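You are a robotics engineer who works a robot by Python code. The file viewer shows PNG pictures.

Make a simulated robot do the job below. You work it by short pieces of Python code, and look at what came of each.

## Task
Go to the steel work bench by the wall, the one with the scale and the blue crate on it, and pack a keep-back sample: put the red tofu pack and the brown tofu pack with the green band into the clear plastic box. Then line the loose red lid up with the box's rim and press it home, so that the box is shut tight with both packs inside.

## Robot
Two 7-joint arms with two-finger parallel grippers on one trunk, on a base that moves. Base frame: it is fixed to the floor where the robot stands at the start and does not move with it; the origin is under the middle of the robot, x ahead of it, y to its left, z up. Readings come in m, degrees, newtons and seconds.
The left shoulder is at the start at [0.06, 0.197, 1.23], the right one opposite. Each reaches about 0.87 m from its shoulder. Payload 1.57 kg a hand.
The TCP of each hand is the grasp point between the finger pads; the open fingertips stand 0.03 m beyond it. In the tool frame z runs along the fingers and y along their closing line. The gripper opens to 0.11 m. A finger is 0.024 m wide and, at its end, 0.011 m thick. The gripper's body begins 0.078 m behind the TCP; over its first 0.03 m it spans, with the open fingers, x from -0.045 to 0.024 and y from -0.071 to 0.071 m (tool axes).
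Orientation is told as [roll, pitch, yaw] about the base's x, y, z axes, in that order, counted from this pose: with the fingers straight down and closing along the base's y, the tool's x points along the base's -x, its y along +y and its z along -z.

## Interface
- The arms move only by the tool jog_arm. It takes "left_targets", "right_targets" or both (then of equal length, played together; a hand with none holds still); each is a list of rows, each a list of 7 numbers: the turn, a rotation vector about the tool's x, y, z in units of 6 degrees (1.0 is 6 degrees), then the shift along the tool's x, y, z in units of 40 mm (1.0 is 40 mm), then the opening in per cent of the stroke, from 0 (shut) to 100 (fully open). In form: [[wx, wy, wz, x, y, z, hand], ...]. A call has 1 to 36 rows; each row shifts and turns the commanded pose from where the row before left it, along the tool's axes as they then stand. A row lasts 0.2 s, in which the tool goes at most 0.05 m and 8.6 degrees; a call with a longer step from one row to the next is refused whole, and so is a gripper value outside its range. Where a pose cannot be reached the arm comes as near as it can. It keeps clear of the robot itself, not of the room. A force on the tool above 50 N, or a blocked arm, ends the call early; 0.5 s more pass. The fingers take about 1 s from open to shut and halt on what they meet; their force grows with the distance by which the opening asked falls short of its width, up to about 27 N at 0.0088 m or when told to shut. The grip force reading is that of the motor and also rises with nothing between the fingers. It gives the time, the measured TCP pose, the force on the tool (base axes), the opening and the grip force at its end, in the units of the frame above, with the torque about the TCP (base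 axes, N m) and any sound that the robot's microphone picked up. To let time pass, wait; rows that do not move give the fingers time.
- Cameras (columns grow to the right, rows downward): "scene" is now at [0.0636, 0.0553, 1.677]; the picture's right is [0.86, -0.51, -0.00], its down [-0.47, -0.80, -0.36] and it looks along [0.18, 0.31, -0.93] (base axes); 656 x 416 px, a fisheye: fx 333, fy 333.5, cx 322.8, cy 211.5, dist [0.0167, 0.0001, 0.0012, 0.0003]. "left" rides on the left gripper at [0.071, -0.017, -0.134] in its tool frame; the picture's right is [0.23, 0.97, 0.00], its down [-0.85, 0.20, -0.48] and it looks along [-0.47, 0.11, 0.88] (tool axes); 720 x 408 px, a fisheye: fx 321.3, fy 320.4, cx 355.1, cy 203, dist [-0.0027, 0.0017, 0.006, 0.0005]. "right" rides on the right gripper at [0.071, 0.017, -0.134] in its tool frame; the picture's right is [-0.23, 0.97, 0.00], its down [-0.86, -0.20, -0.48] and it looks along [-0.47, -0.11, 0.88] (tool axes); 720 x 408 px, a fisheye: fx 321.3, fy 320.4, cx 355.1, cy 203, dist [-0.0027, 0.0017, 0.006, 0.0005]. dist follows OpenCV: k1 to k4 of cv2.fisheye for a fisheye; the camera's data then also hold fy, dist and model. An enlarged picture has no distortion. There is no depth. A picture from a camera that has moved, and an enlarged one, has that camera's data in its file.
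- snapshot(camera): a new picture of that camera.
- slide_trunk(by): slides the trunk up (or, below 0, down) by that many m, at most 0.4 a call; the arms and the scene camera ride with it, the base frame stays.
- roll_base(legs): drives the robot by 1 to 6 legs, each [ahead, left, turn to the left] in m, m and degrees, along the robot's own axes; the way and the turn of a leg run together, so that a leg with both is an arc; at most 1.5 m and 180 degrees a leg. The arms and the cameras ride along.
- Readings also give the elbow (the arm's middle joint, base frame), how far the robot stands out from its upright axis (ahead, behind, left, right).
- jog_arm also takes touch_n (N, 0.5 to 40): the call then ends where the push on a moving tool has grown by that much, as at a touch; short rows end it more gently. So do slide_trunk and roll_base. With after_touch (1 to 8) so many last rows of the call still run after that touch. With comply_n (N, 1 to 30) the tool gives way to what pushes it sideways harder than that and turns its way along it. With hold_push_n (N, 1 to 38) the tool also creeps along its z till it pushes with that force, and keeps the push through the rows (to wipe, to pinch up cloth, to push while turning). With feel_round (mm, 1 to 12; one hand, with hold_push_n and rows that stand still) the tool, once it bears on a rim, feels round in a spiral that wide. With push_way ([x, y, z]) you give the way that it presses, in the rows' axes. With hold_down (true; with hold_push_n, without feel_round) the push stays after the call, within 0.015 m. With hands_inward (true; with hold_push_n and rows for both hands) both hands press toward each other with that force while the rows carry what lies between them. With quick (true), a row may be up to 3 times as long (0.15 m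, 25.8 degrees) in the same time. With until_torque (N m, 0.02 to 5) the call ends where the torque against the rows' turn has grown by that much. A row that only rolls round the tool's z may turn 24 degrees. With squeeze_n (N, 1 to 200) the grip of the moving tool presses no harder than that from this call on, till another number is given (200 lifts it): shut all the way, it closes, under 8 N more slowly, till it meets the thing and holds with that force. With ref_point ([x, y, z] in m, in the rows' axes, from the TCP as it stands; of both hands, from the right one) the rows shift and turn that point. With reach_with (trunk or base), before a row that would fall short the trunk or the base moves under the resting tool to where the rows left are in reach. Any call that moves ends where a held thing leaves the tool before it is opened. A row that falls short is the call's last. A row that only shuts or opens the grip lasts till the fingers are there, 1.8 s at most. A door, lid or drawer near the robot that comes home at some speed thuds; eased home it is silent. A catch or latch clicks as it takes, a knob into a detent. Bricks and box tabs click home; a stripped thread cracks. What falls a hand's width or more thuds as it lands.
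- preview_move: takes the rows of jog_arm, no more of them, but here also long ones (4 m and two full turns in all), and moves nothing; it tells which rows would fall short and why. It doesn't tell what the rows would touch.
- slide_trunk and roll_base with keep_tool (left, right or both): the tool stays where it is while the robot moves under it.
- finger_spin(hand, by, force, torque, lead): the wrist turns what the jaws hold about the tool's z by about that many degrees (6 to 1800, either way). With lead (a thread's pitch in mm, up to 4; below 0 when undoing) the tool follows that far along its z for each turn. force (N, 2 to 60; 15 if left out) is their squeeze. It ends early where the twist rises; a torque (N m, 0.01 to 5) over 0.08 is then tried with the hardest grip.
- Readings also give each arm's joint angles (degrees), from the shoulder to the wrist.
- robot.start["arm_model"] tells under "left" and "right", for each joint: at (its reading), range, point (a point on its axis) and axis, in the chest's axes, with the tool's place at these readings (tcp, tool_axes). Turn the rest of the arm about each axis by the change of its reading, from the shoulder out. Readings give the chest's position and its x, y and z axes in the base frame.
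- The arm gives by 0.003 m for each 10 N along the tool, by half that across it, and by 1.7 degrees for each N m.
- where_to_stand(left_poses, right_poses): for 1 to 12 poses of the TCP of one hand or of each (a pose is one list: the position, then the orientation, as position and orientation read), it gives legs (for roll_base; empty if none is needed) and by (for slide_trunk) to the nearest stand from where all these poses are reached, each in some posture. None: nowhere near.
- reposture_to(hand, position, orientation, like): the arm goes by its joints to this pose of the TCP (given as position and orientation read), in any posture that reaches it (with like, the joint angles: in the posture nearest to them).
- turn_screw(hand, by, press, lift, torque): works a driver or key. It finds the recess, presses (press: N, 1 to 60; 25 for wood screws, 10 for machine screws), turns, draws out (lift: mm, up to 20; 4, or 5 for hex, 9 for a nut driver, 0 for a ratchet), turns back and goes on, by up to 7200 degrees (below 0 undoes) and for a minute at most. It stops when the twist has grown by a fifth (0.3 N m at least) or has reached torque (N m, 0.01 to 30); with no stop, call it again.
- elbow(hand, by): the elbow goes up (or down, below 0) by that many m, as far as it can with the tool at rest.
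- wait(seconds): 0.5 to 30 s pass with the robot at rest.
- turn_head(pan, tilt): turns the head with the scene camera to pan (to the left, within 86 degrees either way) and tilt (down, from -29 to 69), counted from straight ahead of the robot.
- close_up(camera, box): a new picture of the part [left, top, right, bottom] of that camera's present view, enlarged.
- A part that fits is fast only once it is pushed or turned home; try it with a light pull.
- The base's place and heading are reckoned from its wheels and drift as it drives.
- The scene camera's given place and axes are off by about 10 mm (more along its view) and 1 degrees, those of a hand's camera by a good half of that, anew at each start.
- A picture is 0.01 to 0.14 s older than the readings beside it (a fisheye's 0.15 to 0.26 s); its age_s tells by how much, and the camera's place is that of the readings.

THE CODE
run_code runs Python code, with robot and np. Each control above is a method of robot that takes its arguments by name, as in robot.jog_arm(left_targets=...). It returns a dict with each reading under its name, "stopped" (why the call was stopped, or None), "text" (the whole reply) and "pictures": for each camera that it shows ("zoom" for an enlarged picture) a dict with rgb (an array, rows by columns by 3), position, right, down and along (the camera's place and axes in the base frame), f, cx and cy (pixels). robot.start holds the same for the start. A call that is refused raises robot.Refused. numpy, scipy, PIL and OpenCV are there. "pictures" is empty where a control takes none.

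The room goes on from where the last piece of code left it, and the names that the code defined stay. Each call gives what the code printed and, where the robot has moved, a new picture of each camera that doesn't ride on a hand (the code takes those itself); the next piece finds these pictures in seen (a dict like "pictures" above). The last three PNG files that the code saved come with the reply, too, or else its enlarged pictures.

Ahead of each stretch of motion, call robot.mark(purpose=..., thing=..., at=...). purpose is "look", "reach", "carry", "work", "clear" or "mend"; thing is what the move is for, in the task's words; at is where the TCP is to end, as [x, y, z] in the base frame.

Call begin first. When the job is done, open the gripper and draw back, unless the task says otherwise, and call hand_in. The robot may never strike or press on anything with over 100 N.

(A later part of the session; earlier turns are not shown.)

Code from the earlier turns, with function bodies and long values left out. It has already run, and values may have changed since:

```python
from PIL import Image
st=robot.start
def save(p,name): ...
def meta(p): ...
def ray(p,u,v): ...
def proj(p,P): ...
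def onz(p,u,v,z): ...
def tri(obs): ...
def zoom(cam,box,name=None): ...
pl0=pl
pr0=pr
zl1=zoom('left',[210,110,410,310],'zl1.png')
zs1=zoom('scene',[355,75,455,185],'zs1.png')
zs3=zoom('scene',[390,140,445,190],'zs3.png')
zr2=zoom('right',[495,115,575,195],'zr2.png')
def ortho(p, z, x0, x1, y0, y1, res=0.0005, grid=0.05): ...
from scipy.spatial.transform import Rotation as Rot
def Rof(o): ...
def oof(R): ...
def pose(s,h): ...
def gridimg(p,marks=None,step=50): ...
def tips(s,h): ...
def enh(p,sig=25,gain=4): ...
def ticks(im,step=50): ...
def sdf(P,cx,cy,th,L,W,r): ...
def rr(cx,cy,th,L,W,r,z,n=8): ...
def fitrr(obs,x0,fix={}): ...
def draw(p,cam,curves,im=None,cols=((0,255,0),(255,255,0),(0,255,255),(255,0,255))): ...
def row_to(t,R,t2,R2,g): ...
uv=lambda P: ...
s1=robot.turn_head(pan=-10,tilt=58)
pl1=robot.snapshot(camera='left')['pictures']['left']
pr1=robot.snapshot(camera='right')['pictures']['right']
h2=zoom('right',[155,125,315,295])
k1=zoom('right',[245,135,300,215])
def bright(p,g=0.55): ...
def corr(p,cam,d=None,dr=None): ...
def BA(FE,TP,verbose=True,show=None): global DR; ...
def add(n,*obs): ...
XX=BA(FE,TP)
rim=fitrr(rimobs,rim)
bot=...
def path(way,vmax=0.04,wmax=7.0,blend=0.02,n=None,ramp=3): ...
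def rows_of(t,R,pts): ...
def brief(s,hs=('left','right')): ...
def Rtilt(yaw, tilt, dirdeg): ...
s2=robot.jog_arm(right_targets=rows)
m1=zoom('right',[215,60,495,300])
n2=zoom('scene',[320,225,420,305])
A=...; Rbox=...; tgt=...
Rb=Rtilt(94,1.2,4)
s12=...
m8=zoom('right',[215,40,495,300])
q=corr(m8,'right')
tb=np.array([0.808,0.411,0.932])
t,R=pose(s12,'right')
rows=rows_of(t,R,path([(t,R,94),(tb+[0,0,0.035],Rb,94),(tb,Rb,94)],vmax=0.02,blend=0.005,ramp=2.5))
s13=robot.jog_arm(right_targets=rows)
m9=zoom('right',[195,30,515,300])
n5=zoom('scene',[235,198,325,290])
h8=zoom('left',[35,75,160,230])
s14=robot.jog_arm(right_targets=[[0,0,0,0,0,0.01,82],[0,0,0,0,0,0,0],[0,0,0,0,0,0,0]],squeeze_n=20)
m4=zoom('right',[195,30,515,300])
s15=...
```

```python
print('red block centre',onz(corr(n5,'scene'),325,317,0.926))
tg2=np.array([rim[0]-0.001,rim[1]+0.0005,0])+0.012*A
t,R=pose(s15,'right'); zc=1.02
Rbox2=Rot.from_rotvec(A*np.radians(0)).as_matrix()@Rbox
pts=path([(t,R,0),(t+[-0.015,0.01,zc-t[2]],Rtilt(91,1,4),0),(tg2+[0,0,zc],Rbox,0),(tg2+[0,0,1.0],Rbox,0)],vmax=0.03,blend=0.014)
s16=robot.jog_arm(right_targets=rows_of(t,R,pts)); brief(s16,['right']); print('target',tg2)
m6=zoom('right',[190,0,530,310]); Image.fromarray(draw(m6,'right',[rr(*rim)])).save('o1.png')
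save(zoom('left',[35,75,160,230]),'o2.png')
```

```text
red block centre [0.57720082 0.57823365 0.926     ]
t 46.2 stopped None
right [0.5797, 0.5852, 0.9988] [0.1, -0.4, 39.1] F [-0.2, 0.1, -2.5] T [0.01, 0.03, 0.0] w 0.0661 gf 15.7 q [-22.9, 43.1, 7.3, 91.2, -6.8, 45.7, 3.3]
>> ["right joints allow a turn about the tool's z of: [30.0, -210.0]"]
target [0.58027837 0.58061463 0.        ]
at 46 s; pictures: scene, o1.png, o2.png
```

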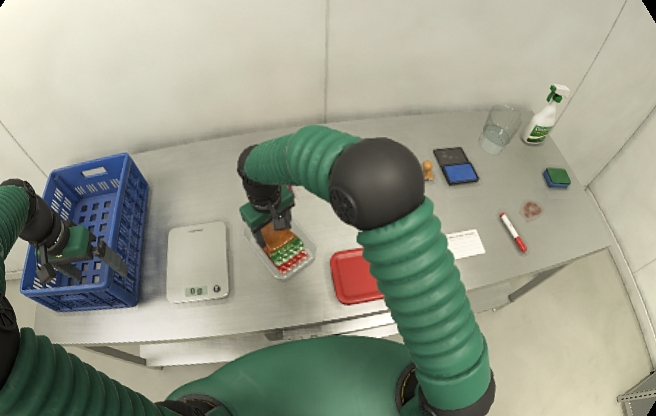

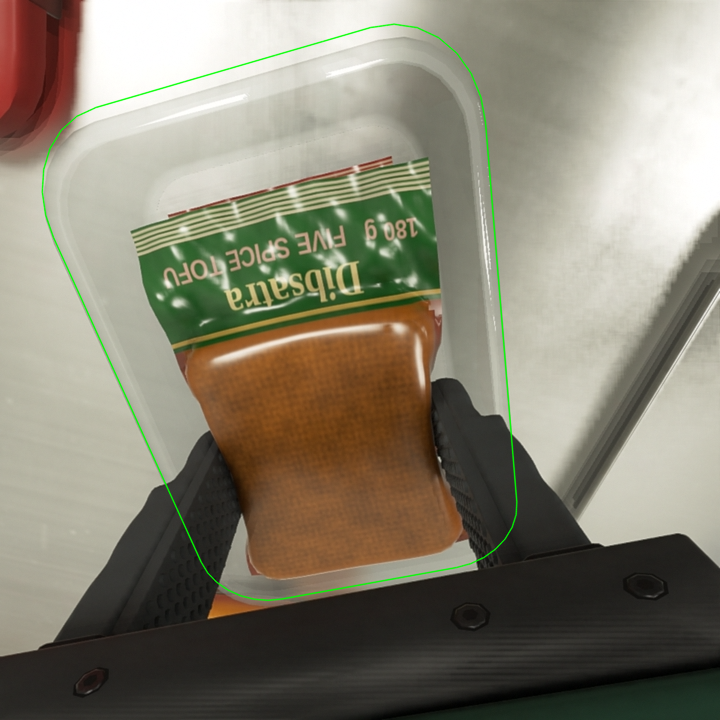

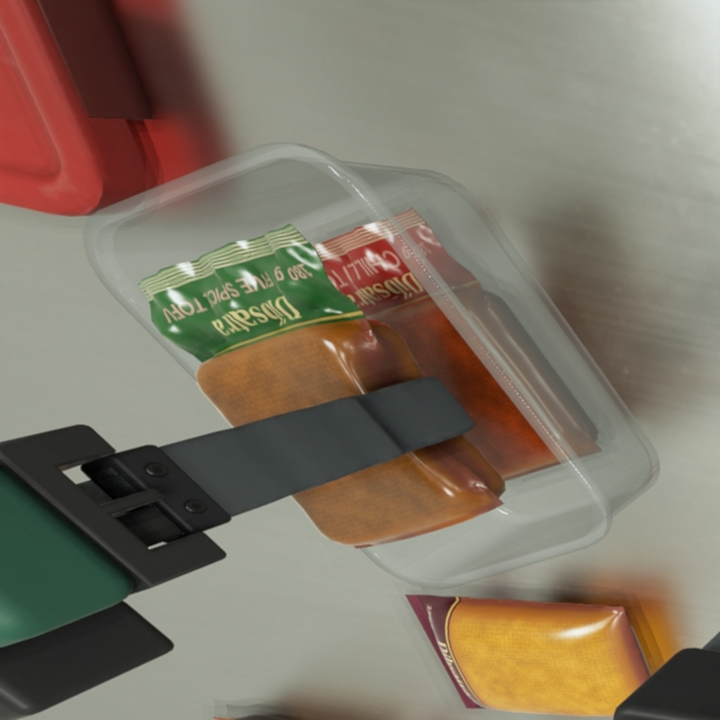

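```python
t,R=pose(s16,'right')
pts=path([(t,R,0),([0.5795,0.581,0.975],Rbox,0),([0.5795,0.581,0.9595],Rbox,0)],vmax=0.013,ramp=2.5,blend=0.004)
s17=robot.jog_arm(right_targets=rows_of(t,R,pts)); brief(s17,['right'])
if not s17['stopped'] and s17['right_ft_force'][2]<8:
    robot.mark(purpose='clear',thing='brown tofu pack with the green band',at=[0.5795,0.581,1.03])
    s18=robot.jog_arm(right_targets=[[0,0,0,0,0,0,79]]); brief(s18,['right'])
m7=zoom('right',[150,0,570,310]); Image.fromarray(draw(m7,'right',[rr(*rim)])).save('o1.png')
h9=zoom('left',[35,75,160,230]); save(h9,'o2.png')
```

```text
t 47.7 stopped None
right [0.5791, 0.5779, 0.9618] [0.0, -0.1, 38.7] F [0.6, -0.2, 1.4] T [-0.03, 0.0, 0.03] w 0.0661 gf 15.8 q [-22.9, 47.2, 6.5, 91.9, -7.2, 41.1, 3.6]
>> ["right joints allow a turn about the tool's z of: [30.0, -210.0]"]
t 48.3 stopped None
right [0.5788, 0.5773, 0.961] [0.0, 0.0, 38.7] F [-0.9, 0.0, -0.2] T [-0.01, -0.01, 0.01] w 0.0872 gf 0.1 q [-23.0, 47.4, 6.5, 91.8, -7.3, 41.1, 3.7]
>> ["right joints allow a turn about the tool's z of: [30.0, -210.0]"]
at 48 s; pictures: scene, o1.png, o2.png
```

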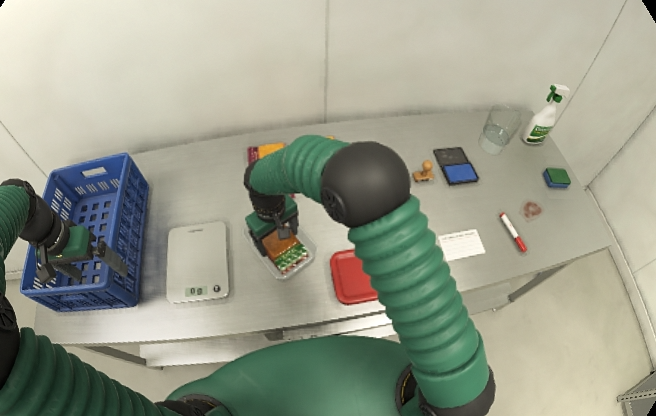

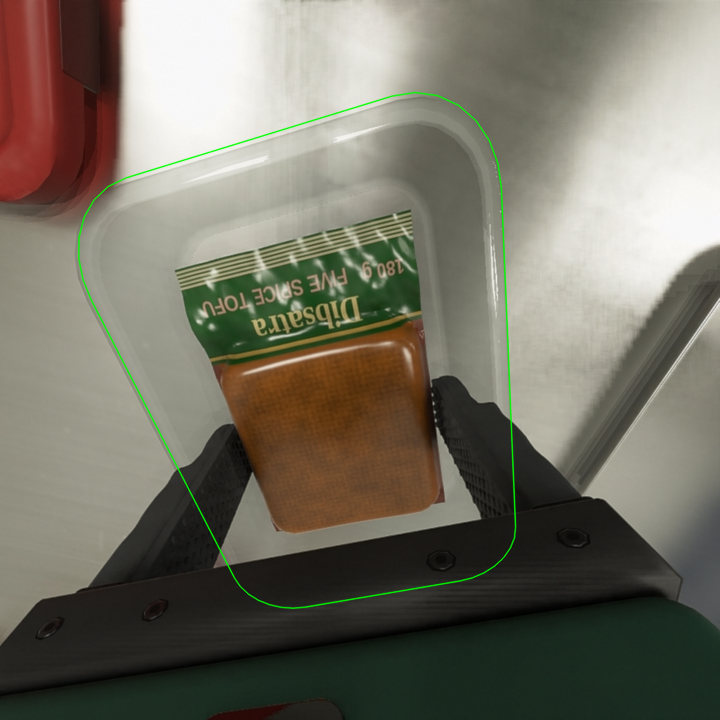

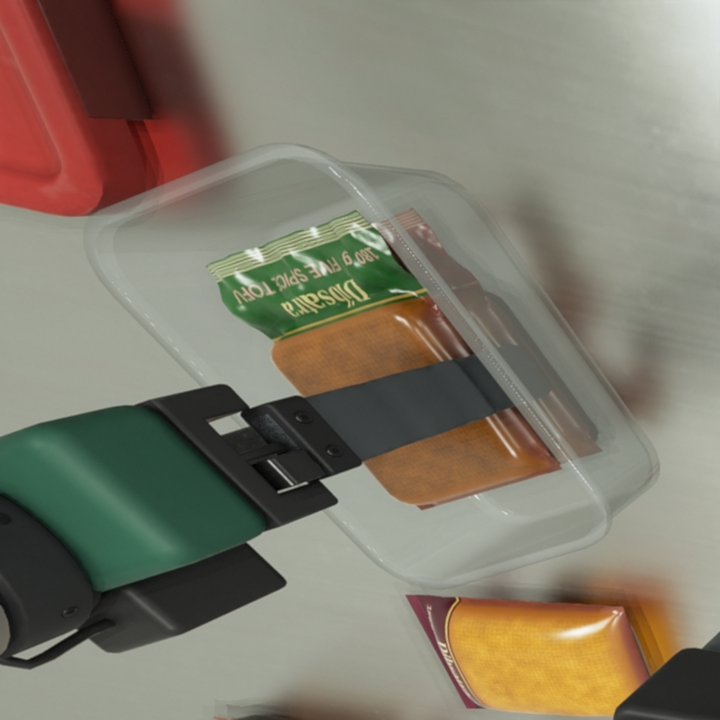

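```python
def redmask(p):
    im=np.asarray(p['rgb']).astype(int); r,g,b=im[...,0],im[...,1],im[...,2]
    return ((r-g>0.35*r)&(r-b>0.35*r)&(r>35)).astype(np.uint8)
lidobs=[('scene',n2,[(52,240),(56,215),(85,187),(150,173),(250,156),(350,139),(425,129),(465,137),(500,172),(60,290),(571,385),(560,425)]),
('right',h2,[(60,215),(68,185),(110,158),(200,137),(300,113),(400,89),(80,260),(130,345),(180,428),(200,445),(540,400),(570,385)]),
('left',zl1,[(170,433),(300,442),(420,448),(500,451),(550,440),(577,405),(588,320),(598,210),(585,160),(91,170),(100,145)]),
('scene',zs1,[(245,263),(270,272),(330,325),(400,388),(465,448),(484,480),(475,512),(90,355),(120,335),(215,268)])]
lid=fitrr(lidobs,[0.497,0.347,np.radians(99.5),0.192,0.14,0.03,0.921])
lid=fitrr(lidobs,lid,{6:0.921})
q=corr(zs3,'scene'); print('right tab bottom corners',onz(q,311,429,0.900),onz(q,410,351,0.900),'top near',onz(q,328,404,0.92))
c,s_=np.cos(lid[2]),np.sin(lid[2])
def inlid(P,l=None):
    l=lid if l is None else l; c,s_=np.cos(l[2]),np.sin(l[2]); d=np.array(P[:2])-l[:2]; return np.round([c*d[0]+s_*d[1],-s_*d[0]+c*d[1],P[2]],4)
for n in('tb1','tb2','tb3','tb4','sc1','sc2','sc3','sc4'): print(n,inlid(XX[n]))
print(inlid(onz(q,311,429,0.900)),inlid(onz(q,410,351,0.900)))
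l2=lid.copy(); l2[6]=0.906
Image.fromarray(np.hstack([draw(k1,'right',[rr(*lid),rr(*l2)],bright(k1)),draw(h2,'right',[rr(*lid),rr(*l2)])])).save('o1.png')
Image.fromarray(np.hstack([draw(zr2,'right',[rr(*lid),rr(*l2)],bright(zr2)),draw(h9,'left',[rr(*lid),rr(*l2),rr(*rim)],bright(h9))])).save('o2.png')
```

```text
c [0.4962 0.3466] th 99.43 LWr [0.189  0.1411 0.0295] z 0.9238 rms 0.79 max 2.08
c [0.4973 0.3464] th 99.44 LWr [0.1913 0.1422 0.0307] z 0.921 rms 1.02 max 3.05
right tab bottom corners [0.48824712 0.2503987  0.9       ] [0.53780813 0.25780755 0.9       ] top near [0.48832353 0.24992736 0.92      ]
tb1 [0.0948 0.024  0.9194]
tb2 [ 0.0958 -0.0248  0.9211]
tb3 [0.0957 0.0239 0.9003]
tb4 [ 0.0957 -0.0248  0.9   ]
sc1 [-0.0087 -0.0377  0.922 ]
sc2 [-0.0488 -0.0419  0.9223]
sc3 [0.0108 0.014  0.9221]
sc4 [ 0.0755 -0.0091  0.9233]
[-0.0932  0.0246  0.9   ] [-0.094  -0.0255  0.9   ]
at 48 s; pictures: o1.png, o2.png
```

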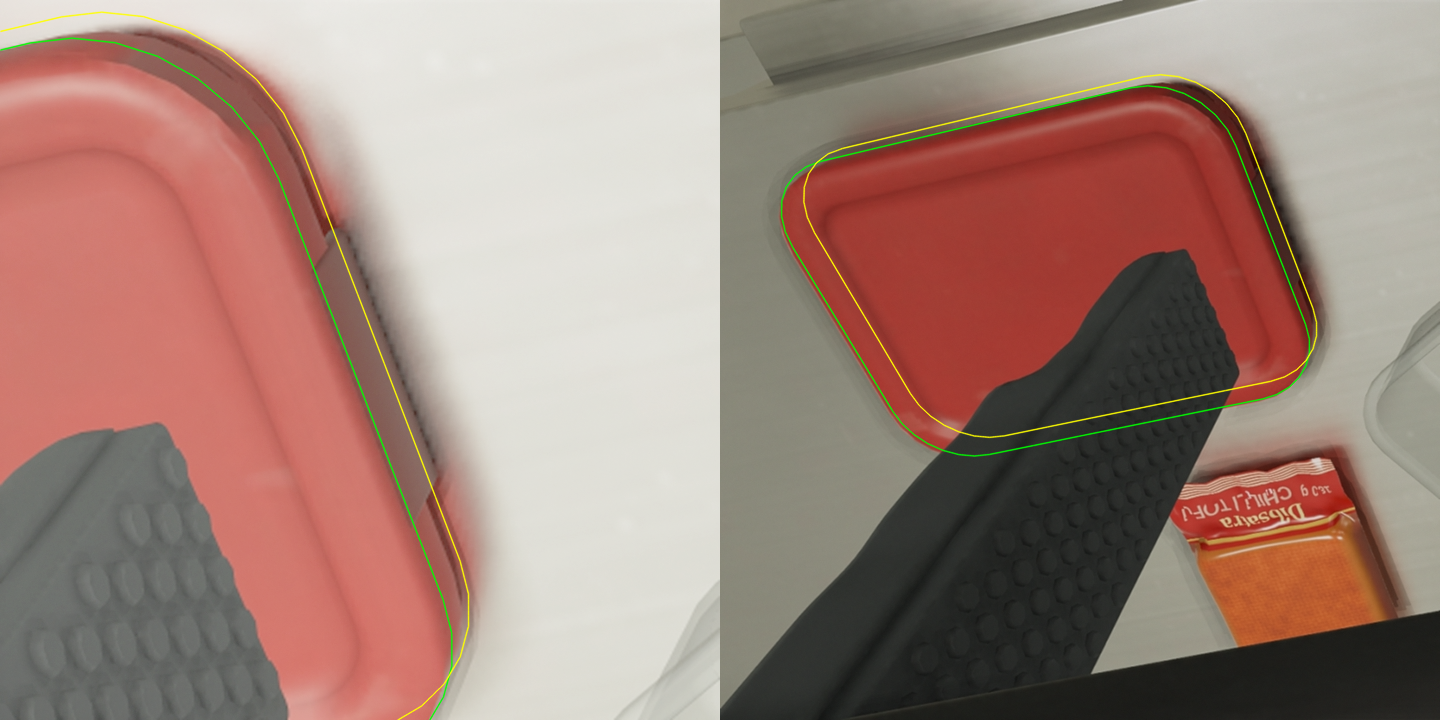

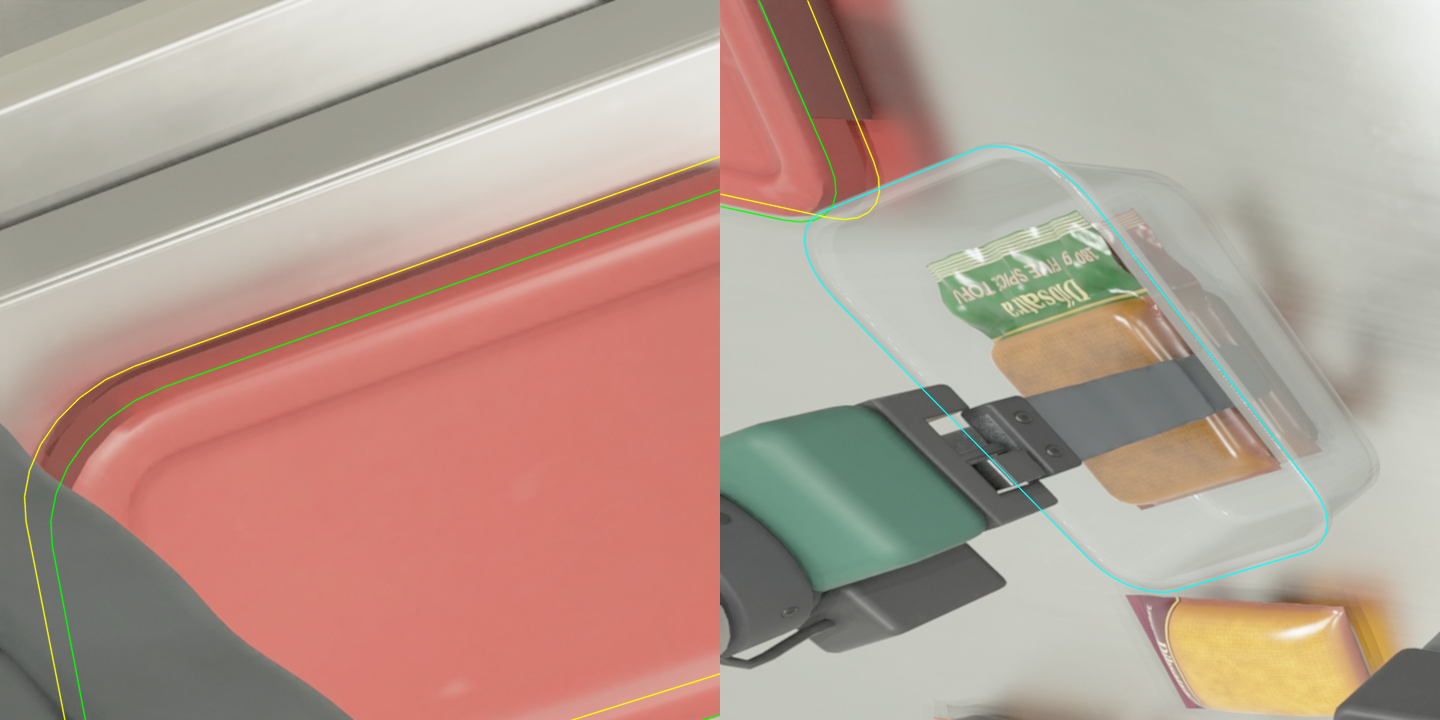

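```python
lid=np.array([0.4968,0.347,np.radians(99.45),0.189,0.139,0.029,0.924])
La=np.array([np.cos(lid[2]),np.sin(lid[2]),0]); Lc=np.array([lid[0],lid[1],0])
RL=Rof([0,0,99.45-180]); RR=Rof([0,0,99.45]); print(RL[:,0],RR[:,0])
G=53
pL=Lc+0.1115*La; pR=Lc-0.1115*La
tl,Rl=pose(s18,'left'); tr_,Rr_=pose(s18,'right')
N=19
wl=path([(tl,Rl,100),(tl*0.25+0.75*(pL+[0,0,1.14]),Rof([0,0,-60]),G),(pL+[0,0,1.05],RL,G),(pL+[0,0,1.005],RL,G)],n=N,blend=0.025,ramp=3.5)
wr=path([(tr_,Rr_,79),(tr_+[0,0,0.05],Rr_,79),(tr_+[-0.005,-0.03,0.085],Rof([0,0,44]),75),(pR+[0,0.02,1.04],Rof([0,0,96]),G),(pR+[0,0,1.005],RR,G)],n=N,blend=0.012,ramp=3.5)
rl=rows_of(tl,Rl,wl); rw=rows_of(tr_,Rr_,wr)
print(np.round([np.linalg.norm(a[0]-b[0]) for a,b in zip(wl,wr)],2))
print(max(np.linalg.norm(r[3:6]) for r in rl+rw),max(np.linalg.norm(r[:3]) for r in rl+rw))
print(robot.preview_move(left_targets=rl,right_targets=rw)['text'])
# preview the whole two-handed carry too
Bc=np.array([rim[0],rim[1],0])
def both(c,th,half,z):
    a=np.array([np.cos(th),np.sin(th),0]); c=np.array([c[0],c[1],z]); d=np.degrees(th)
    return (c+half*a,Rof([0,0,d-180]),G),(c-half*a,Rof([0,0,d]),G)
seq=[both(Lc,lid[2],0.1115,1.005),both(Lc,lid[2],0.1065,0.934),both(Lc,lid[2],0.1065,1.03)]+[both(Lc+(Bc-Lc)*f,lid[2]+(rim[2]-lid[2])*f,0.1065,1.03) for f in(0.33,0.66,1)]+[both(Bc,rim[2],0.1065,0.97)]
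print(robot.preview_move(left_targets=rows_of(tl,Rl,wl[3::4]+[s[0] for s in seq]),right_targets=rows_of(tr_,Rr_,wr[3::4]+[s[1] for s in seq]))['text'])
```

```text
[-0.16418685  0.98642926  0.        ] [ 0.16418685 -0.98642926  0.        ]
[0.43 0.41 0.38 0.35 0.33 0.31 0.3  0.29 0.28 0.27 0.26 0.25 0.24 0.22
 0.22 0.21 0.22 0.22 0.22]
0.9682237281921546 1.1324158500187544
every row is in reach
every row is in reach
at 48 s; pictures: scene
```

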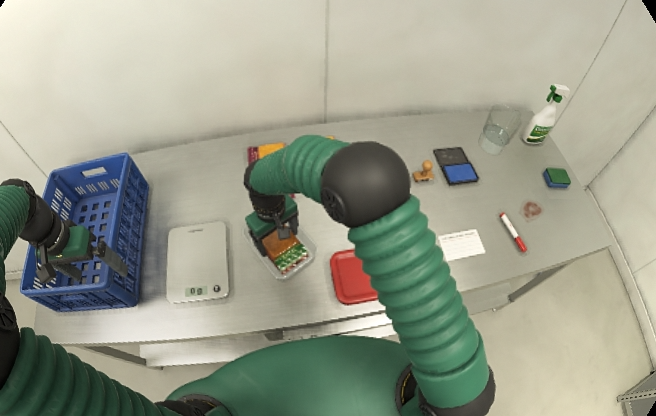

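```python
robot.mark(purpose='reach',thing='red lid',at=(pR+[0,0,0.934]).tolist())
s19=robot.jog_arm(left_targets=rl,right_targets=rw); brief(s19); print('targets',pL,pR)
pl5=robot.snapshot(camera='left')['pictures']['left']; pr5=robot.snapshot(camera='right')['pictures']['right']
l2=lid.copy(); l2[6]=0.910
b1=zoom('left',[200,50,540,330]); b2=zoom('right',[190,90,510,350])
Image.fromarray(np.hstack([draw(b1,'left',[rr(*lid),rr(*l2),rr(*rim)]),draw(b2,'right',[rr(*lid),rr(*l2)])])).save('o1.png')
Image.fromarray(np.vstack([pl5['rgb'],pr5['rgb']])).save('o2.png')
```

```text
t 53.2 stopped None
left [0.4768, 0.4553, 1.0067] [0.0, 0.1, -80.6] F [0.6, -0.5, -0.3] T [-0.02, 0.03, -0.01] w 0.0584 gf 0.0 q [-21.8, 34.1, 24.4, 110.8, -21.5, 39.5, -30.8]
right [0.5156, 0.2366, 1.0045] [0.1, 0.0, 99.4] F [0.2, 1.1, 0.5] T [-0.01, -0.02, -0.03] w 0.0587 gf 0.1 q [31.4, 22.2, 14.8, 130.2, -11.5, 28.8, -97.5]
>> ["left joints allow a turn about the tool's z of: [170.0, -20.0]", "right joints allow a turn about the tool's z of: [310.0, -120.0]"]
targets [0.47849317 0.45698686 0.        ] [0.51510683 0.23701314 0.        ]
at 53 s; pictures: scene, o1.png, o2.png
```

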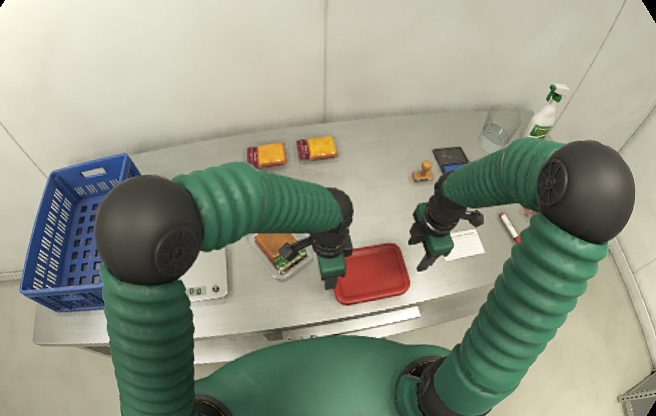

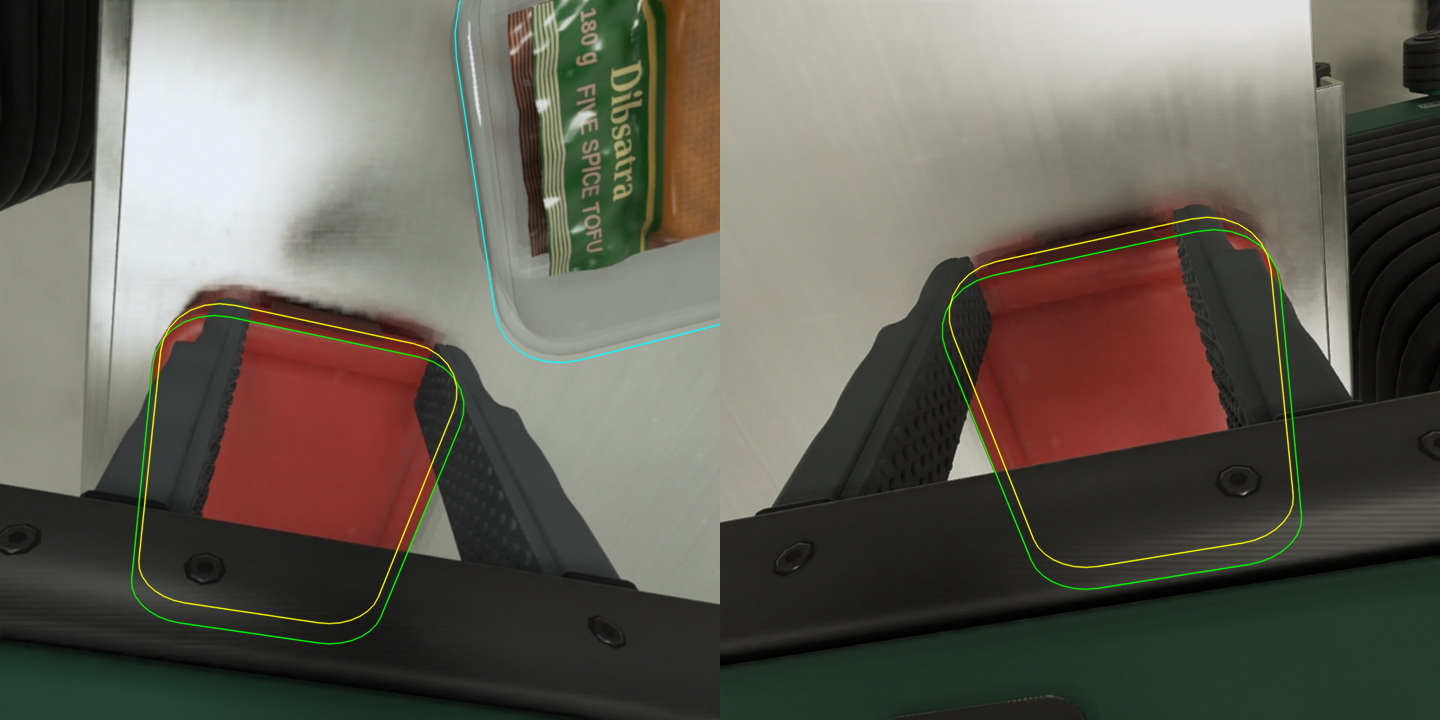

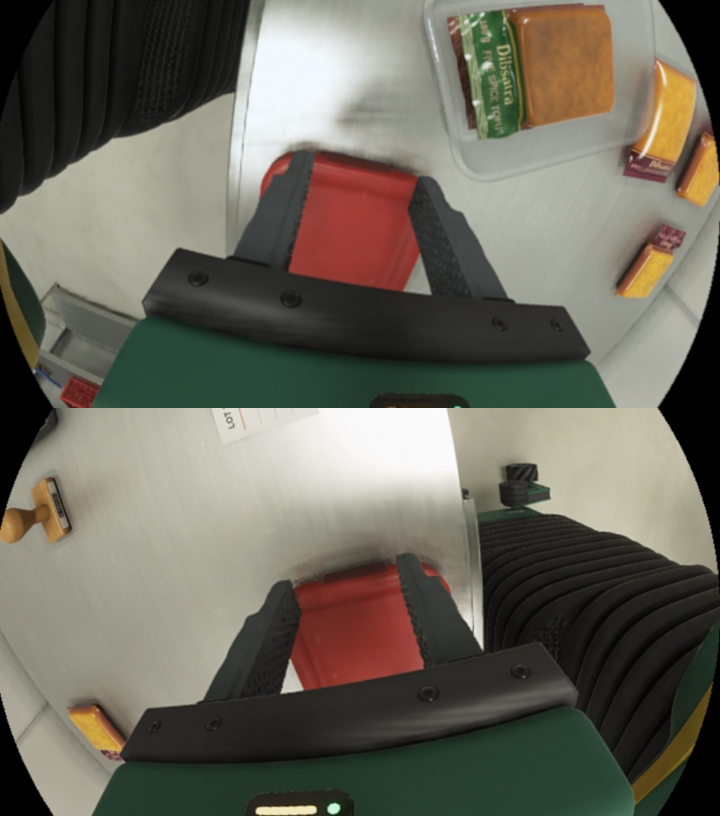

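```python
b3=zoom('left',[290,125,440,215]); b4=zoom('right',[275,125,425,215]); b5=zoom('left',[410,0,580,195]); b6=zoom('left',[540,20,670,185])
def tabs(l,zb=0.900,zt=0.920):
    c,s_=np.cos(l[2]),np.sin(l[2]); out=[]
    for e in(1,-1):
        loc=np.array([[e*0.0947,-0.0245,zt],[e*0.0947,-0.0245,zb],[e*0.0947,0.0245,zb],[e*0.0947,0.0245,zt],[e*0.0947,-0.0245,zt]])
        out.append(np.c_[l[0]+c*loc[:,0]-s_*loc[:,1],l[1]+s_*loc[:,0]+c*loc[:,1],loc[:,2]])
    return out
Image.fromarray(np.hstack([draw(b3,'left',tabs(lid),ticks(bright(b3))),draw(b4,'right',tabs(lid),ticks(bright(b4)))])).save('o1.png')
Image.fromarray(np.hstack([draw(b5,'left',[rr(*rim)],ticks(enh(b5))),draw(b6,'left',[rr(*rim)],ticks(enh(b6)))])).save('o2.png')
```

```text
at 53 s; pictures: o1.png, o2.png
```

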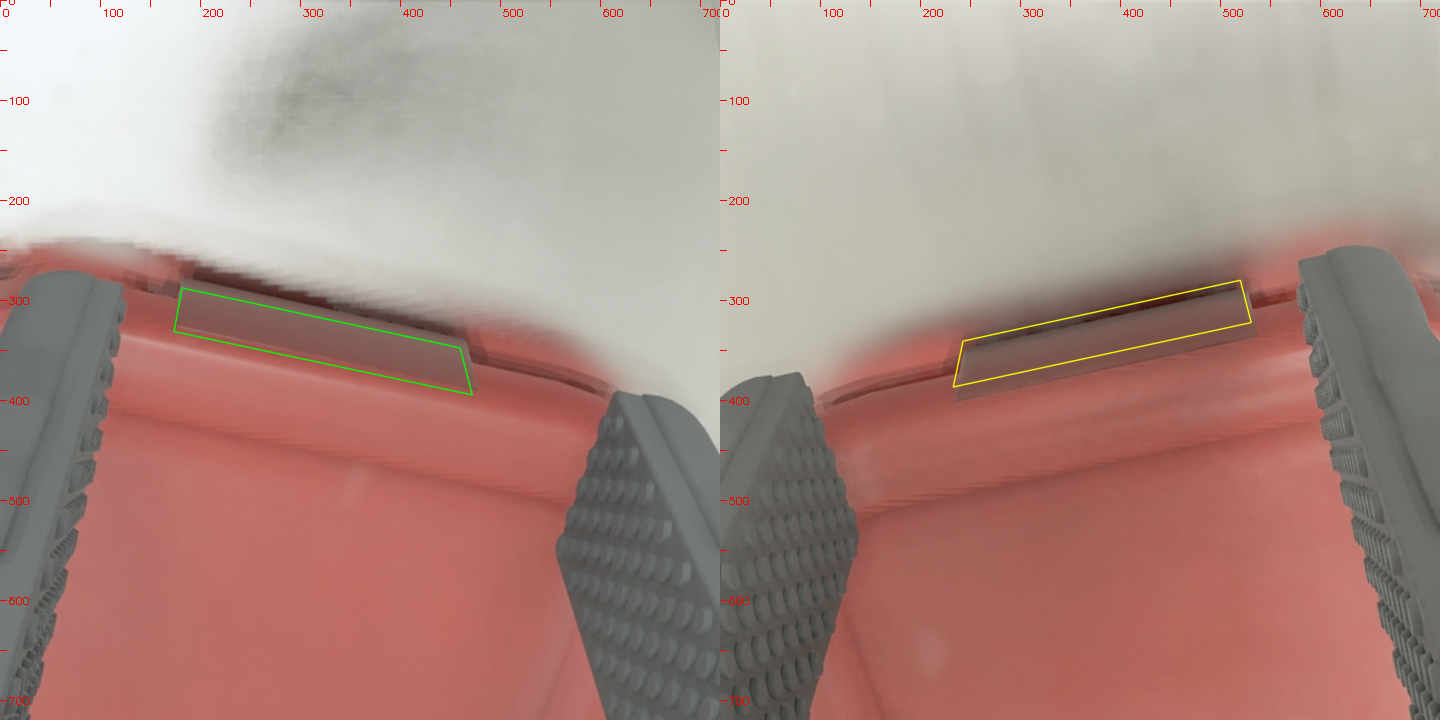

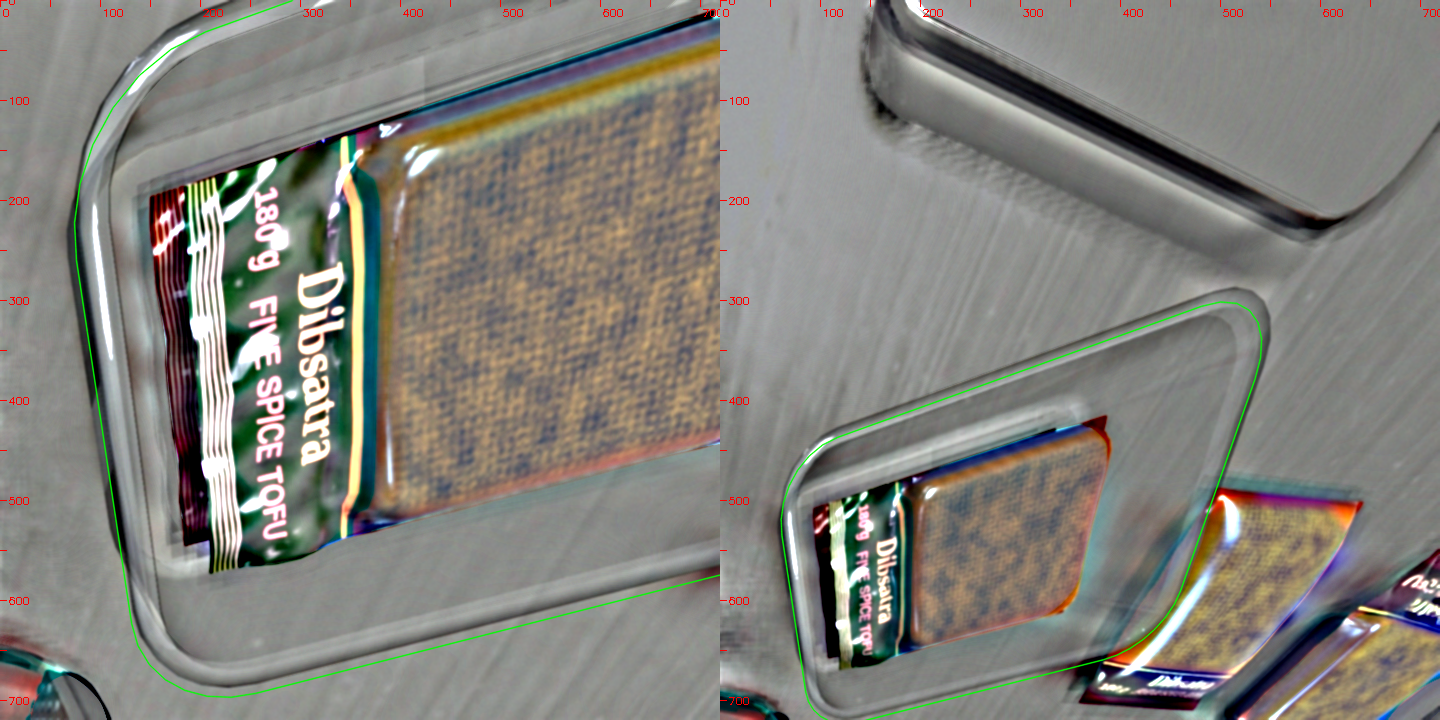

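```python
ql=corr(b3,'left'); qr=corr(b4,'right')
TL=np.array([onz(ql,177,326,0.920),onz(ql,477,389,0.920)]); TR=np.array([onz(qr,235,401,0.920),onz(qr,537,335,0.920)])
print(TL,TR); mL=TL.mean(0); mR=TR.mean(0); print('len',np.linalg.norm(mL-mR),'th',np.degrees(np.arctan2(*(mL-mR)[[1,0]])),'c',(mL+mR)/2, 'widths',np.linalg.norm(TL[0]-TL[1]),np.linalg.norm(TR[0]-TR[1]))
ob5=[('left',b5,[(200,13),(150,43),(110,88),(82,150),(69,225),(80,320),(100,450),(120,555),(135,620),(165,668),(220,688),(300,673),(450,636),(600,598),(715,569)]),('left',b6,[(510,287),(535,298),(550,335),(530,400),(490,510),(450,607),(420,642),(400,323),(250,380),(120,430)])]
for zz in(0.956,0.958,0.960): rim2=fitrr(ob5,rim,{6:zz})
rim2=fitrr(ob5,rim,{6:0.958})
Image.fromarray(np.hstack([draw(b5,'left',[rr(*rim2)],ticks(enh(b5))),draw(b6,'left',[rr(*rim2)],ticks(enh(b6)))])).save('o2.png')
lid[:2]=((mL+mR)/2)[:2]; lid[2]=np.arctan2(*(mL-mR)[[1,0]])
La=np.array([np.cos(lid[2]),np.sin(lid[2]),0]); Lb=np.array([La[1],-La[0],0]); Lc=np.array([lid[0],lid[1],0])
pL=Lc+0.1105*La; pR=Lc-0.1105*La
for dx in(0.029+0.016,0.029):
  for dy in(0.012,-0.012): print('finger corner gap to rim',dx,dy,round(float(sdf(pL+dx*Lb+dy*La,*rim2[:6])),4))
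```

```text
[[0.45731003 0.43740922 0.92      ]
 [0.50578983 0.445621   0.92      ]] [[0.5364454  0.26017913 0.92      ]
 [0.48720359 0.25181859 0.92      ]]
len 0.1879702860827594 th 99.26844855770067 c [0.49668721 0.34875699 0.92      ] widths 0.04917035434192379 0.04994651608956481
c [0.5719 0.5753] th 39.1 LWr [0.1873 0.1354 0.0289] z 0.956 rms 0.68 max 2.22
c [0.5705 0.5747] th 39.1 LWr [0.1852 0.1339 0.0286] z 0.958 rms 0.67 max 2.19
c [0.569  0.5742] th 39.1 LWr [0.1832 0.1324 0.0283] z 0.96 rms 0.66 max 2.17
c [0.5705 0.5747] th 39.1 LWr [0.1852 0.1339 0.0286] z 0.958 rms 0.67 max 2.19
finger corner gap to rim 0.045 0.012 0.0078
finger corner gap to rim 0.045 -0.012 0.0264
finger corner gap to rim 0.029 0.012 0.0211
finger corner gap to rim 0.029 -0.012 0.036
at 53 s; pictures: o2.png
```

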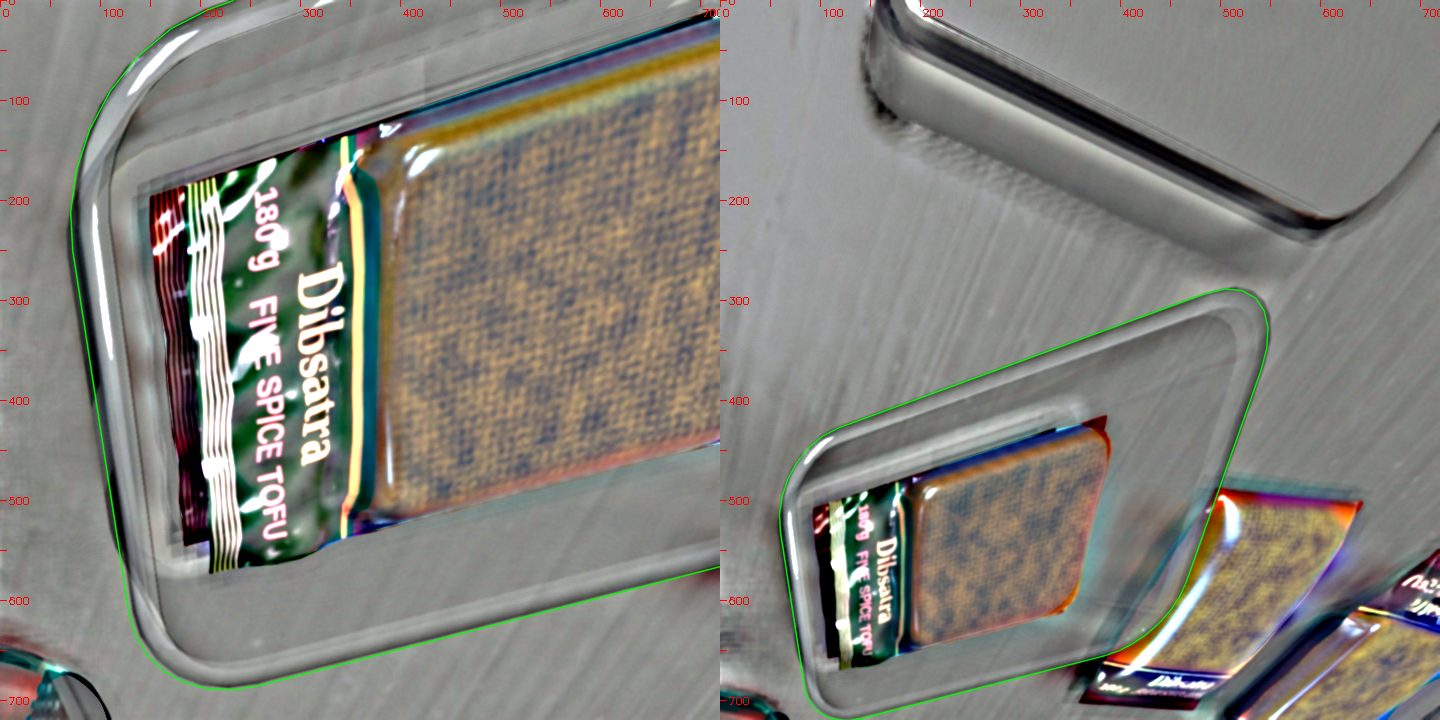

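```python
rim=fitrr(ob5,rim,{6:0.9588})
thd=np.degrees(lid[2]); RL=Rof([0,0,thd-180]); RR=Rof([0,0,thd])
tl,Rl=pose(s19,'left'); tr_,Rr_=pose(s19,'right')
wl=path([(tl,Rl,G),(pL+[0,0,0.98],RL,G),(pL+[0,0,0.9335],RL,G)],n=7,blend=0.005,ramp=2.5)
wr=path([(tr_,Rr_,G),(pR+[0,0,0.98],RR,G),(pR+[0,0,0.9335],RR,G)],n=7,blend=0.005,ramp=2.5)
s20=robot.jog_arm(left_targets=rows_of(tl,Rl,wl),right_targets=rows_of(tr_,Rr_,wr)); brief(s20); print('targets',pL,pR)
b7=zoom('left',[270,110,470,260]); b8=zoom('right',[250,110,450,260])
Image.fromarray(np.hstack([draw(b7,'left',tabs(lid),ticks(bright(b7))),draw(b8,'right',tabs(lid),ticks(bright(b8)))])).save('o1.png')
```

```text
c [0.5699 0.5745] th 39.1 LWr [0.1844 0.1333 0.0284] z 0.9588 rms 0.67 max 2.18
t 55.0 stopped None
left [0.4791, 0.4564, 0.9346] [0.0, 0.1, -80.5] F [0.6, -0.8, -0.6] T [0.0, 0.04, 0.0] w 0.0584 gf 0.0 q [-25.9, 44.0, 18.8, 110.0, -26.6, 30.2, -27.0]
right [0.5151, 0.2411, 0.9323] [0.1, 0.0, 99.4] F [0.2, -0.4, 0.3] T [0.02, 0.0, 0.0] w 0.0587 gf 0.1 q [25.1, 34.8, 8.5, 129.9, -17.3, 16.3, -91.4]
>> ["left joints allow a turn about the tool's z of: [170.0, -10.0]", "right joints allow a turn about the tool's z of: [340.0, -130.0]"]
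targets [0.47889004 0.45781436 0.        ] [0.51448438 0.23969961 0.        ]
at 55 s; pictures: scene, o1.png
```

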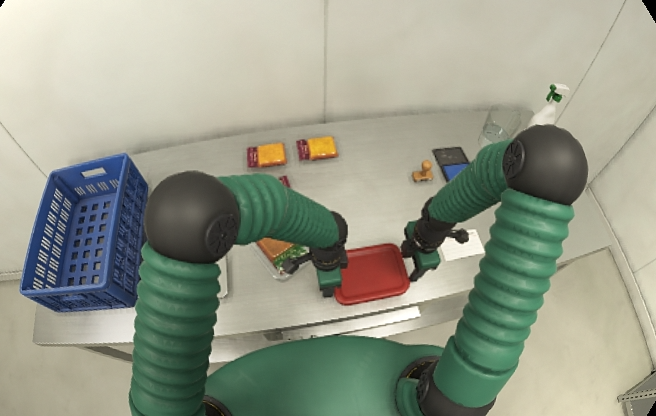

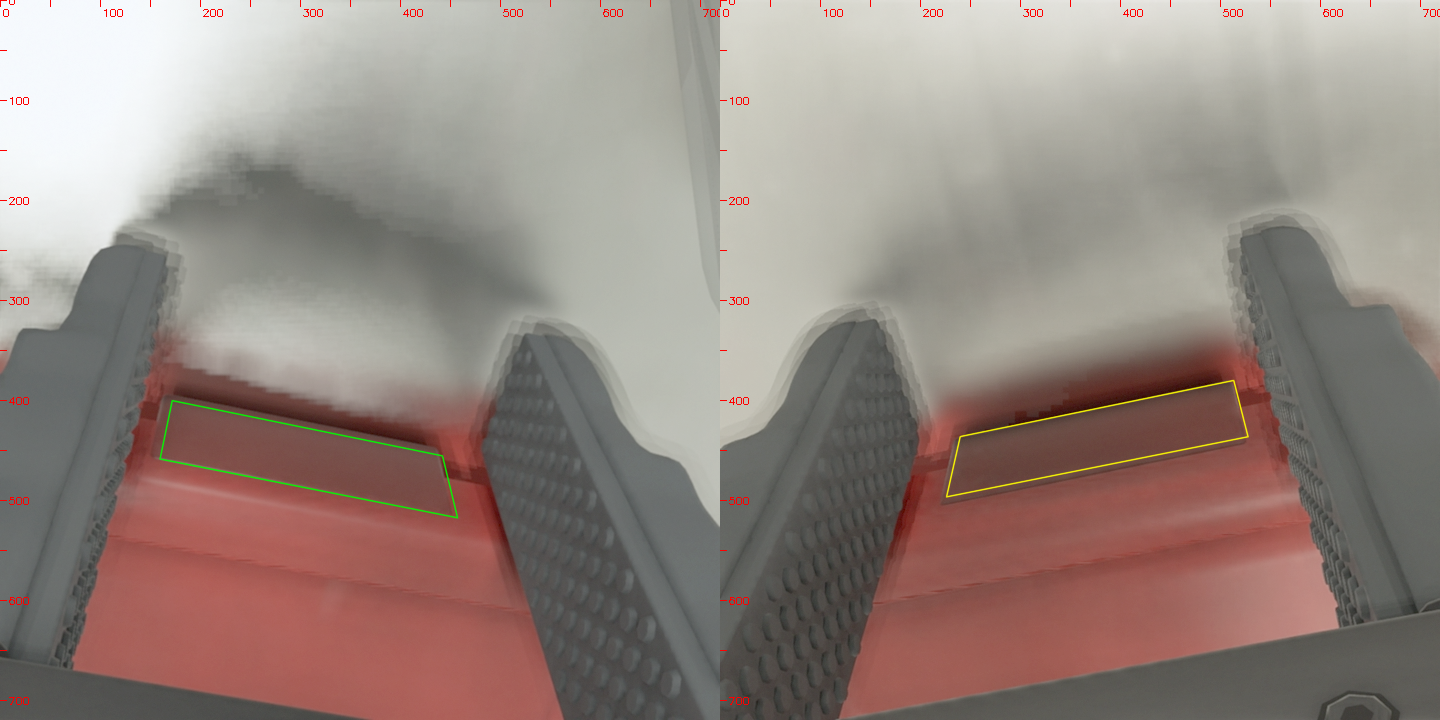

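```python
def refpt(s,z=0.016):
    tl,Rl=pose(s,'left'); tr_,Rr_=pose(s,'right'); mid=(tl+tr_)/2-[0,0,z]
    return mid,(Rr_.T@(mid-tr_)).tolist()
mid,rp=refpt(s20); print(rp)
rl=[[0,0,0,0,0,0.0005/0.04,G]]*2+[[0,0,0,0,0,0,G]]*7
rw=[[0,0,0,0,0,-0.0005/0.04,G]]*2+[[0,0,0,0,0,0,G]]*7
s21=robot.jog_arm(left_targets=rl,right_targets=rw,hold_push_n=6,hands_inward=True,ref_point=rp); brief(s21)
print('gap',np.linalg.norm(np.array(s21['left_position'])-s21['right_position']))
b7=zoom('left',[270,110,470,260]); b8=zoom('right',[250,110,450,260])
Image.fromarray(np.hstack([draw(b7,'left',tabs(lid),ticks(bright(b7))),draw(b8,'right',tabs(lid),ticks(bright(b8)))])).save('o1.png')
```

```text
[-0.10914436051733944, 0.0001503406789233725, 0.014850285012123276]
t 57.0 stopped None
left [0.4798, 0.4543, 0.9339] [0.1, 0.5, -80.6] F [-1.7, 5.2, 2.0] T [0.01, -0.03, -0.07] w 0.0581 gf 0.0 q [-26.4, 44.3, 18.7, 109.3, -26.6, 30.8, -26.7]
right [0.5132, 0.2438, 0.9334] [0.1, 0.0, 99.4] F [1.3, -5.7, -0.4] T [-0.09, -0.02, 0.01] w 0.0587 gf 0.6 q [24.0, 34.5, 8.1, 130.3, -17.3, 16.1, -90.6]
>> ["left joints allow a turn about the tool's z of: [170.0, 0.0]", "right joints allow a turn about the tool's z of: [320.0, -130.0]"]
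gap 0.21313390157363515
at 57 s; pictures: scene, o1.png
```

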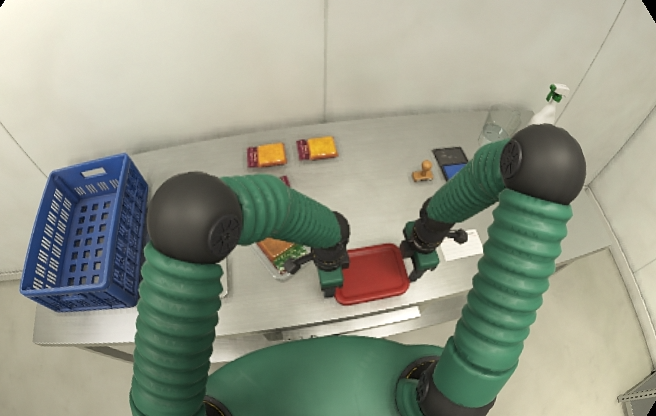

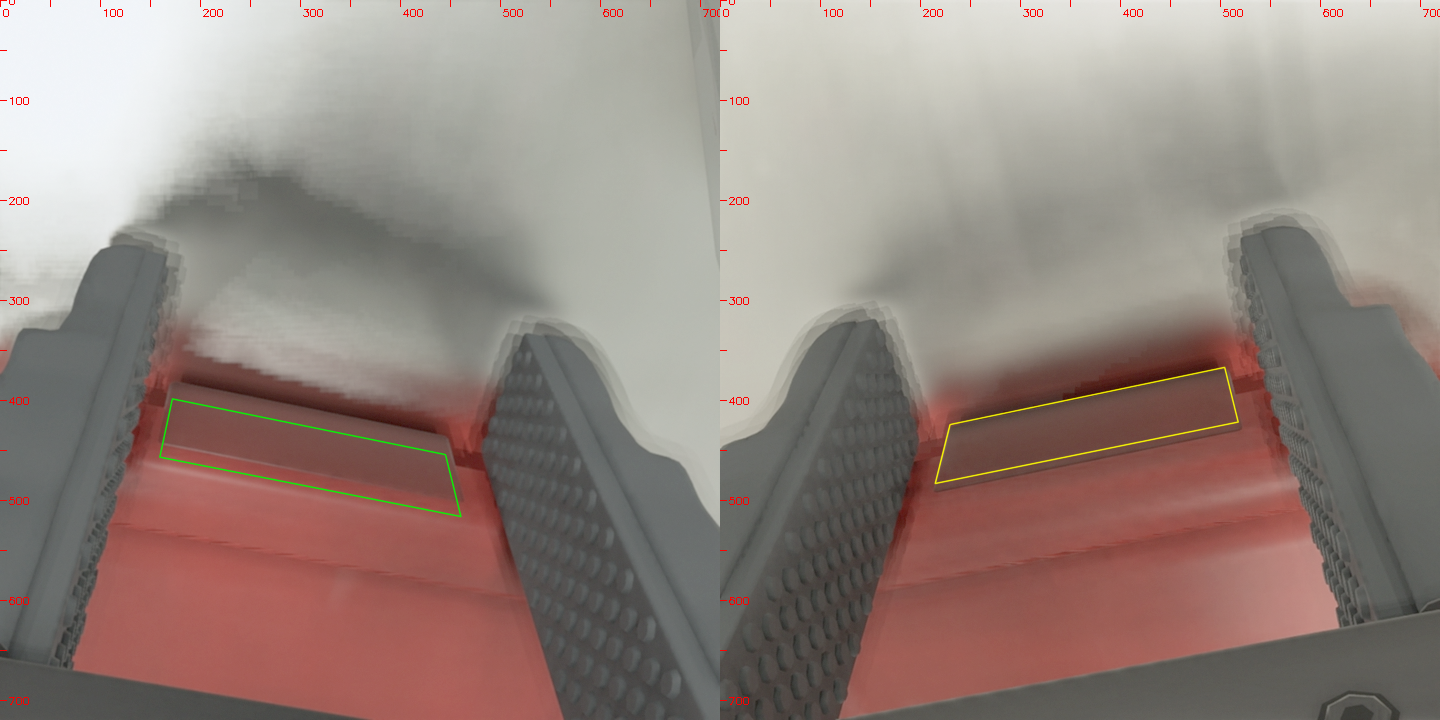

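```python
def camrel(p,s,h):
    t,R=pose(s,h); Rc=np.stack([p['right'],p['down'],p['along']],1)
    return np.round(R.T@(np.array(p['position'])-t),4),np.round(R.T@Rc[:,2],4),np.round(R.T@Rc[:,0],4)
for nm,p,s,h in(('l0',pl0,st,'left'),('l1',pl1,s1,'left'),('l19',b3,s19,'left'),('l21',b7,s21,'left'),('r0',pr0,st,'right'),('r1',pr1,s1,'right'),('r2',m1,s2,'right'),('r19',b4,s19,'right'),('r21',b8,s21,'right')):
    print(nm,*camrel(p,s,h))
x=robot.snapshot(camera='left'); print({k:v for k,v in x.items() if k not in('pictures',)})
```

```text
l0 [ 0.0706 -0.0164 -0.1335] [-0.4672  0.1088  0.8774] [ 0.2253  0.9743 -0.001 ]
l1 [ 0.0707 -0.0167 -0.1334] [-0.4648  0.1093  0.8787] [ 2.288e-01  9.735e-01 -2.000e-04]
l19 [ 0.0706 -0.0162 -0.1338] [-0.4661  0.1103  0.8778] [ 0.2279  0.9736 -0.0013]
l21 [ 0.0729 -0.016  -0.1325] [-0.4671  0.1054  0.8779] [0.2278 0.9737 0.0044]
r0 [ 0.0714  0.0164 -0.134 ] [-0.4636 -0.1093  0.8793] [-2.277e-01  9.737e-01  9.000e-04]
r1 [ 0.0713  0.0162 -0.1343] [-0.4673 -0.111   0.8771] [-0.2283  0.9736  0.0016]
r2 [ 0.0704  0.0162 -0.1349] [-0.4669 -0.1096  0.8775] [-2.275e-01  9.737e-01  6.000e-04]
r19 [ 0.0724  0.0162 -0.1361] [-0.4691 -0.1072  0.8765] [-0.2244  0.9744 -0.001 ]
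r21 [ 0.0717  0.0165 -0.1344] [-0.4637 -0.11    0.8792] [-0.2284  0.9736  0.0015]
{'stopped': None, 'text': 'taken', 'taken': ''}
at 57 s; pictures: none, as the robot has not moved
```

```python
def carry_rows(s,way,**kw):
    """way: list of (shift xyz from the present middle, rotation matrix about it)"""
    tl,Rl=pose(s,'left'); tr_,Rr_=pose(s,'right')
    pts=path([(np.zeros(3),np.eye(3),G)]+[(np.array(d,float),Q,G) for d,Q in way],**kw)
    rl=rows_of(np.zeros(3),Rl,[(p,Q@Rl,g) for p,Q,g in pts]); rw=rows_of(np.zeros(3),Rr_,[(p,Q@Rr_,g) for p,Q,g in pts])
    return rl,rw
Rz=lambda d:Rot.from_euler('z',d,degrees=True).as_matrix()
mid,rp=refpt(s21)
rl,rw=carry_rows(s21,[([0,0,0.083],np.eye(3))],n=10,ramp=4)
A=np.array([np.cos(rim[2]),np.sin(rim[2]),0]); Bv=np.array([-A[1],A[0],0]); Bc=np.array([rim[0],rim[1],0])
robot.mark(purpose='carry',thing='red lid',at=(Bc-0.1065*A+[0,0,0.98]).tolist())
s22=robot.jog_arm(left_targets=rl,right_targets=rw,hold_push_n=6,hands_inward=True,ref_point=rp); brief(s22)
print('gap',np.linalg.norm(np.array(s22['left_position'])-s22['right_position']))
b9=zoom('left',[270,110,470,260]); b10=zoom('right',[250,110,450,260])
Image.fromarray(np.hstack([ticks(bright(b9)),ticks(bright(b10))])).save('o1.png')
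save(zoom('scene',[280,200,460,320]),'o2.png')
```

```text
t 59.3 stopped None
left [0.481, 0.4552, 1.015] [0.1, 0.5, -80.5] F [-1.6, 8.0, 0.8] T [0.11, -0.04, -0.02] w 0.0583 gf 0.1 q [-21.6, 33.4, 24.7, 109.8, -20.9, 41.5, -31.4]
right [0.5147, 0.2435, 1.0151] [0.1, 0.0, 99.4] F [1.7, -6.8, -1.0] T [-0.12, 0.02, 0.01] w 0.0587 gf 0.1 q [31.2, 20.0, 16.1, 130.8, -11.2, 30.3, -96.2]
>> ["left joints allow a turn about the tool's z of: [170.0, -20.0]", "right joints allow a turn about the tool's z of: [310.0, -120.0]"]
gap 0.21436555226994847
at 59 s; pictures: scene, o1.png, o2.png
```

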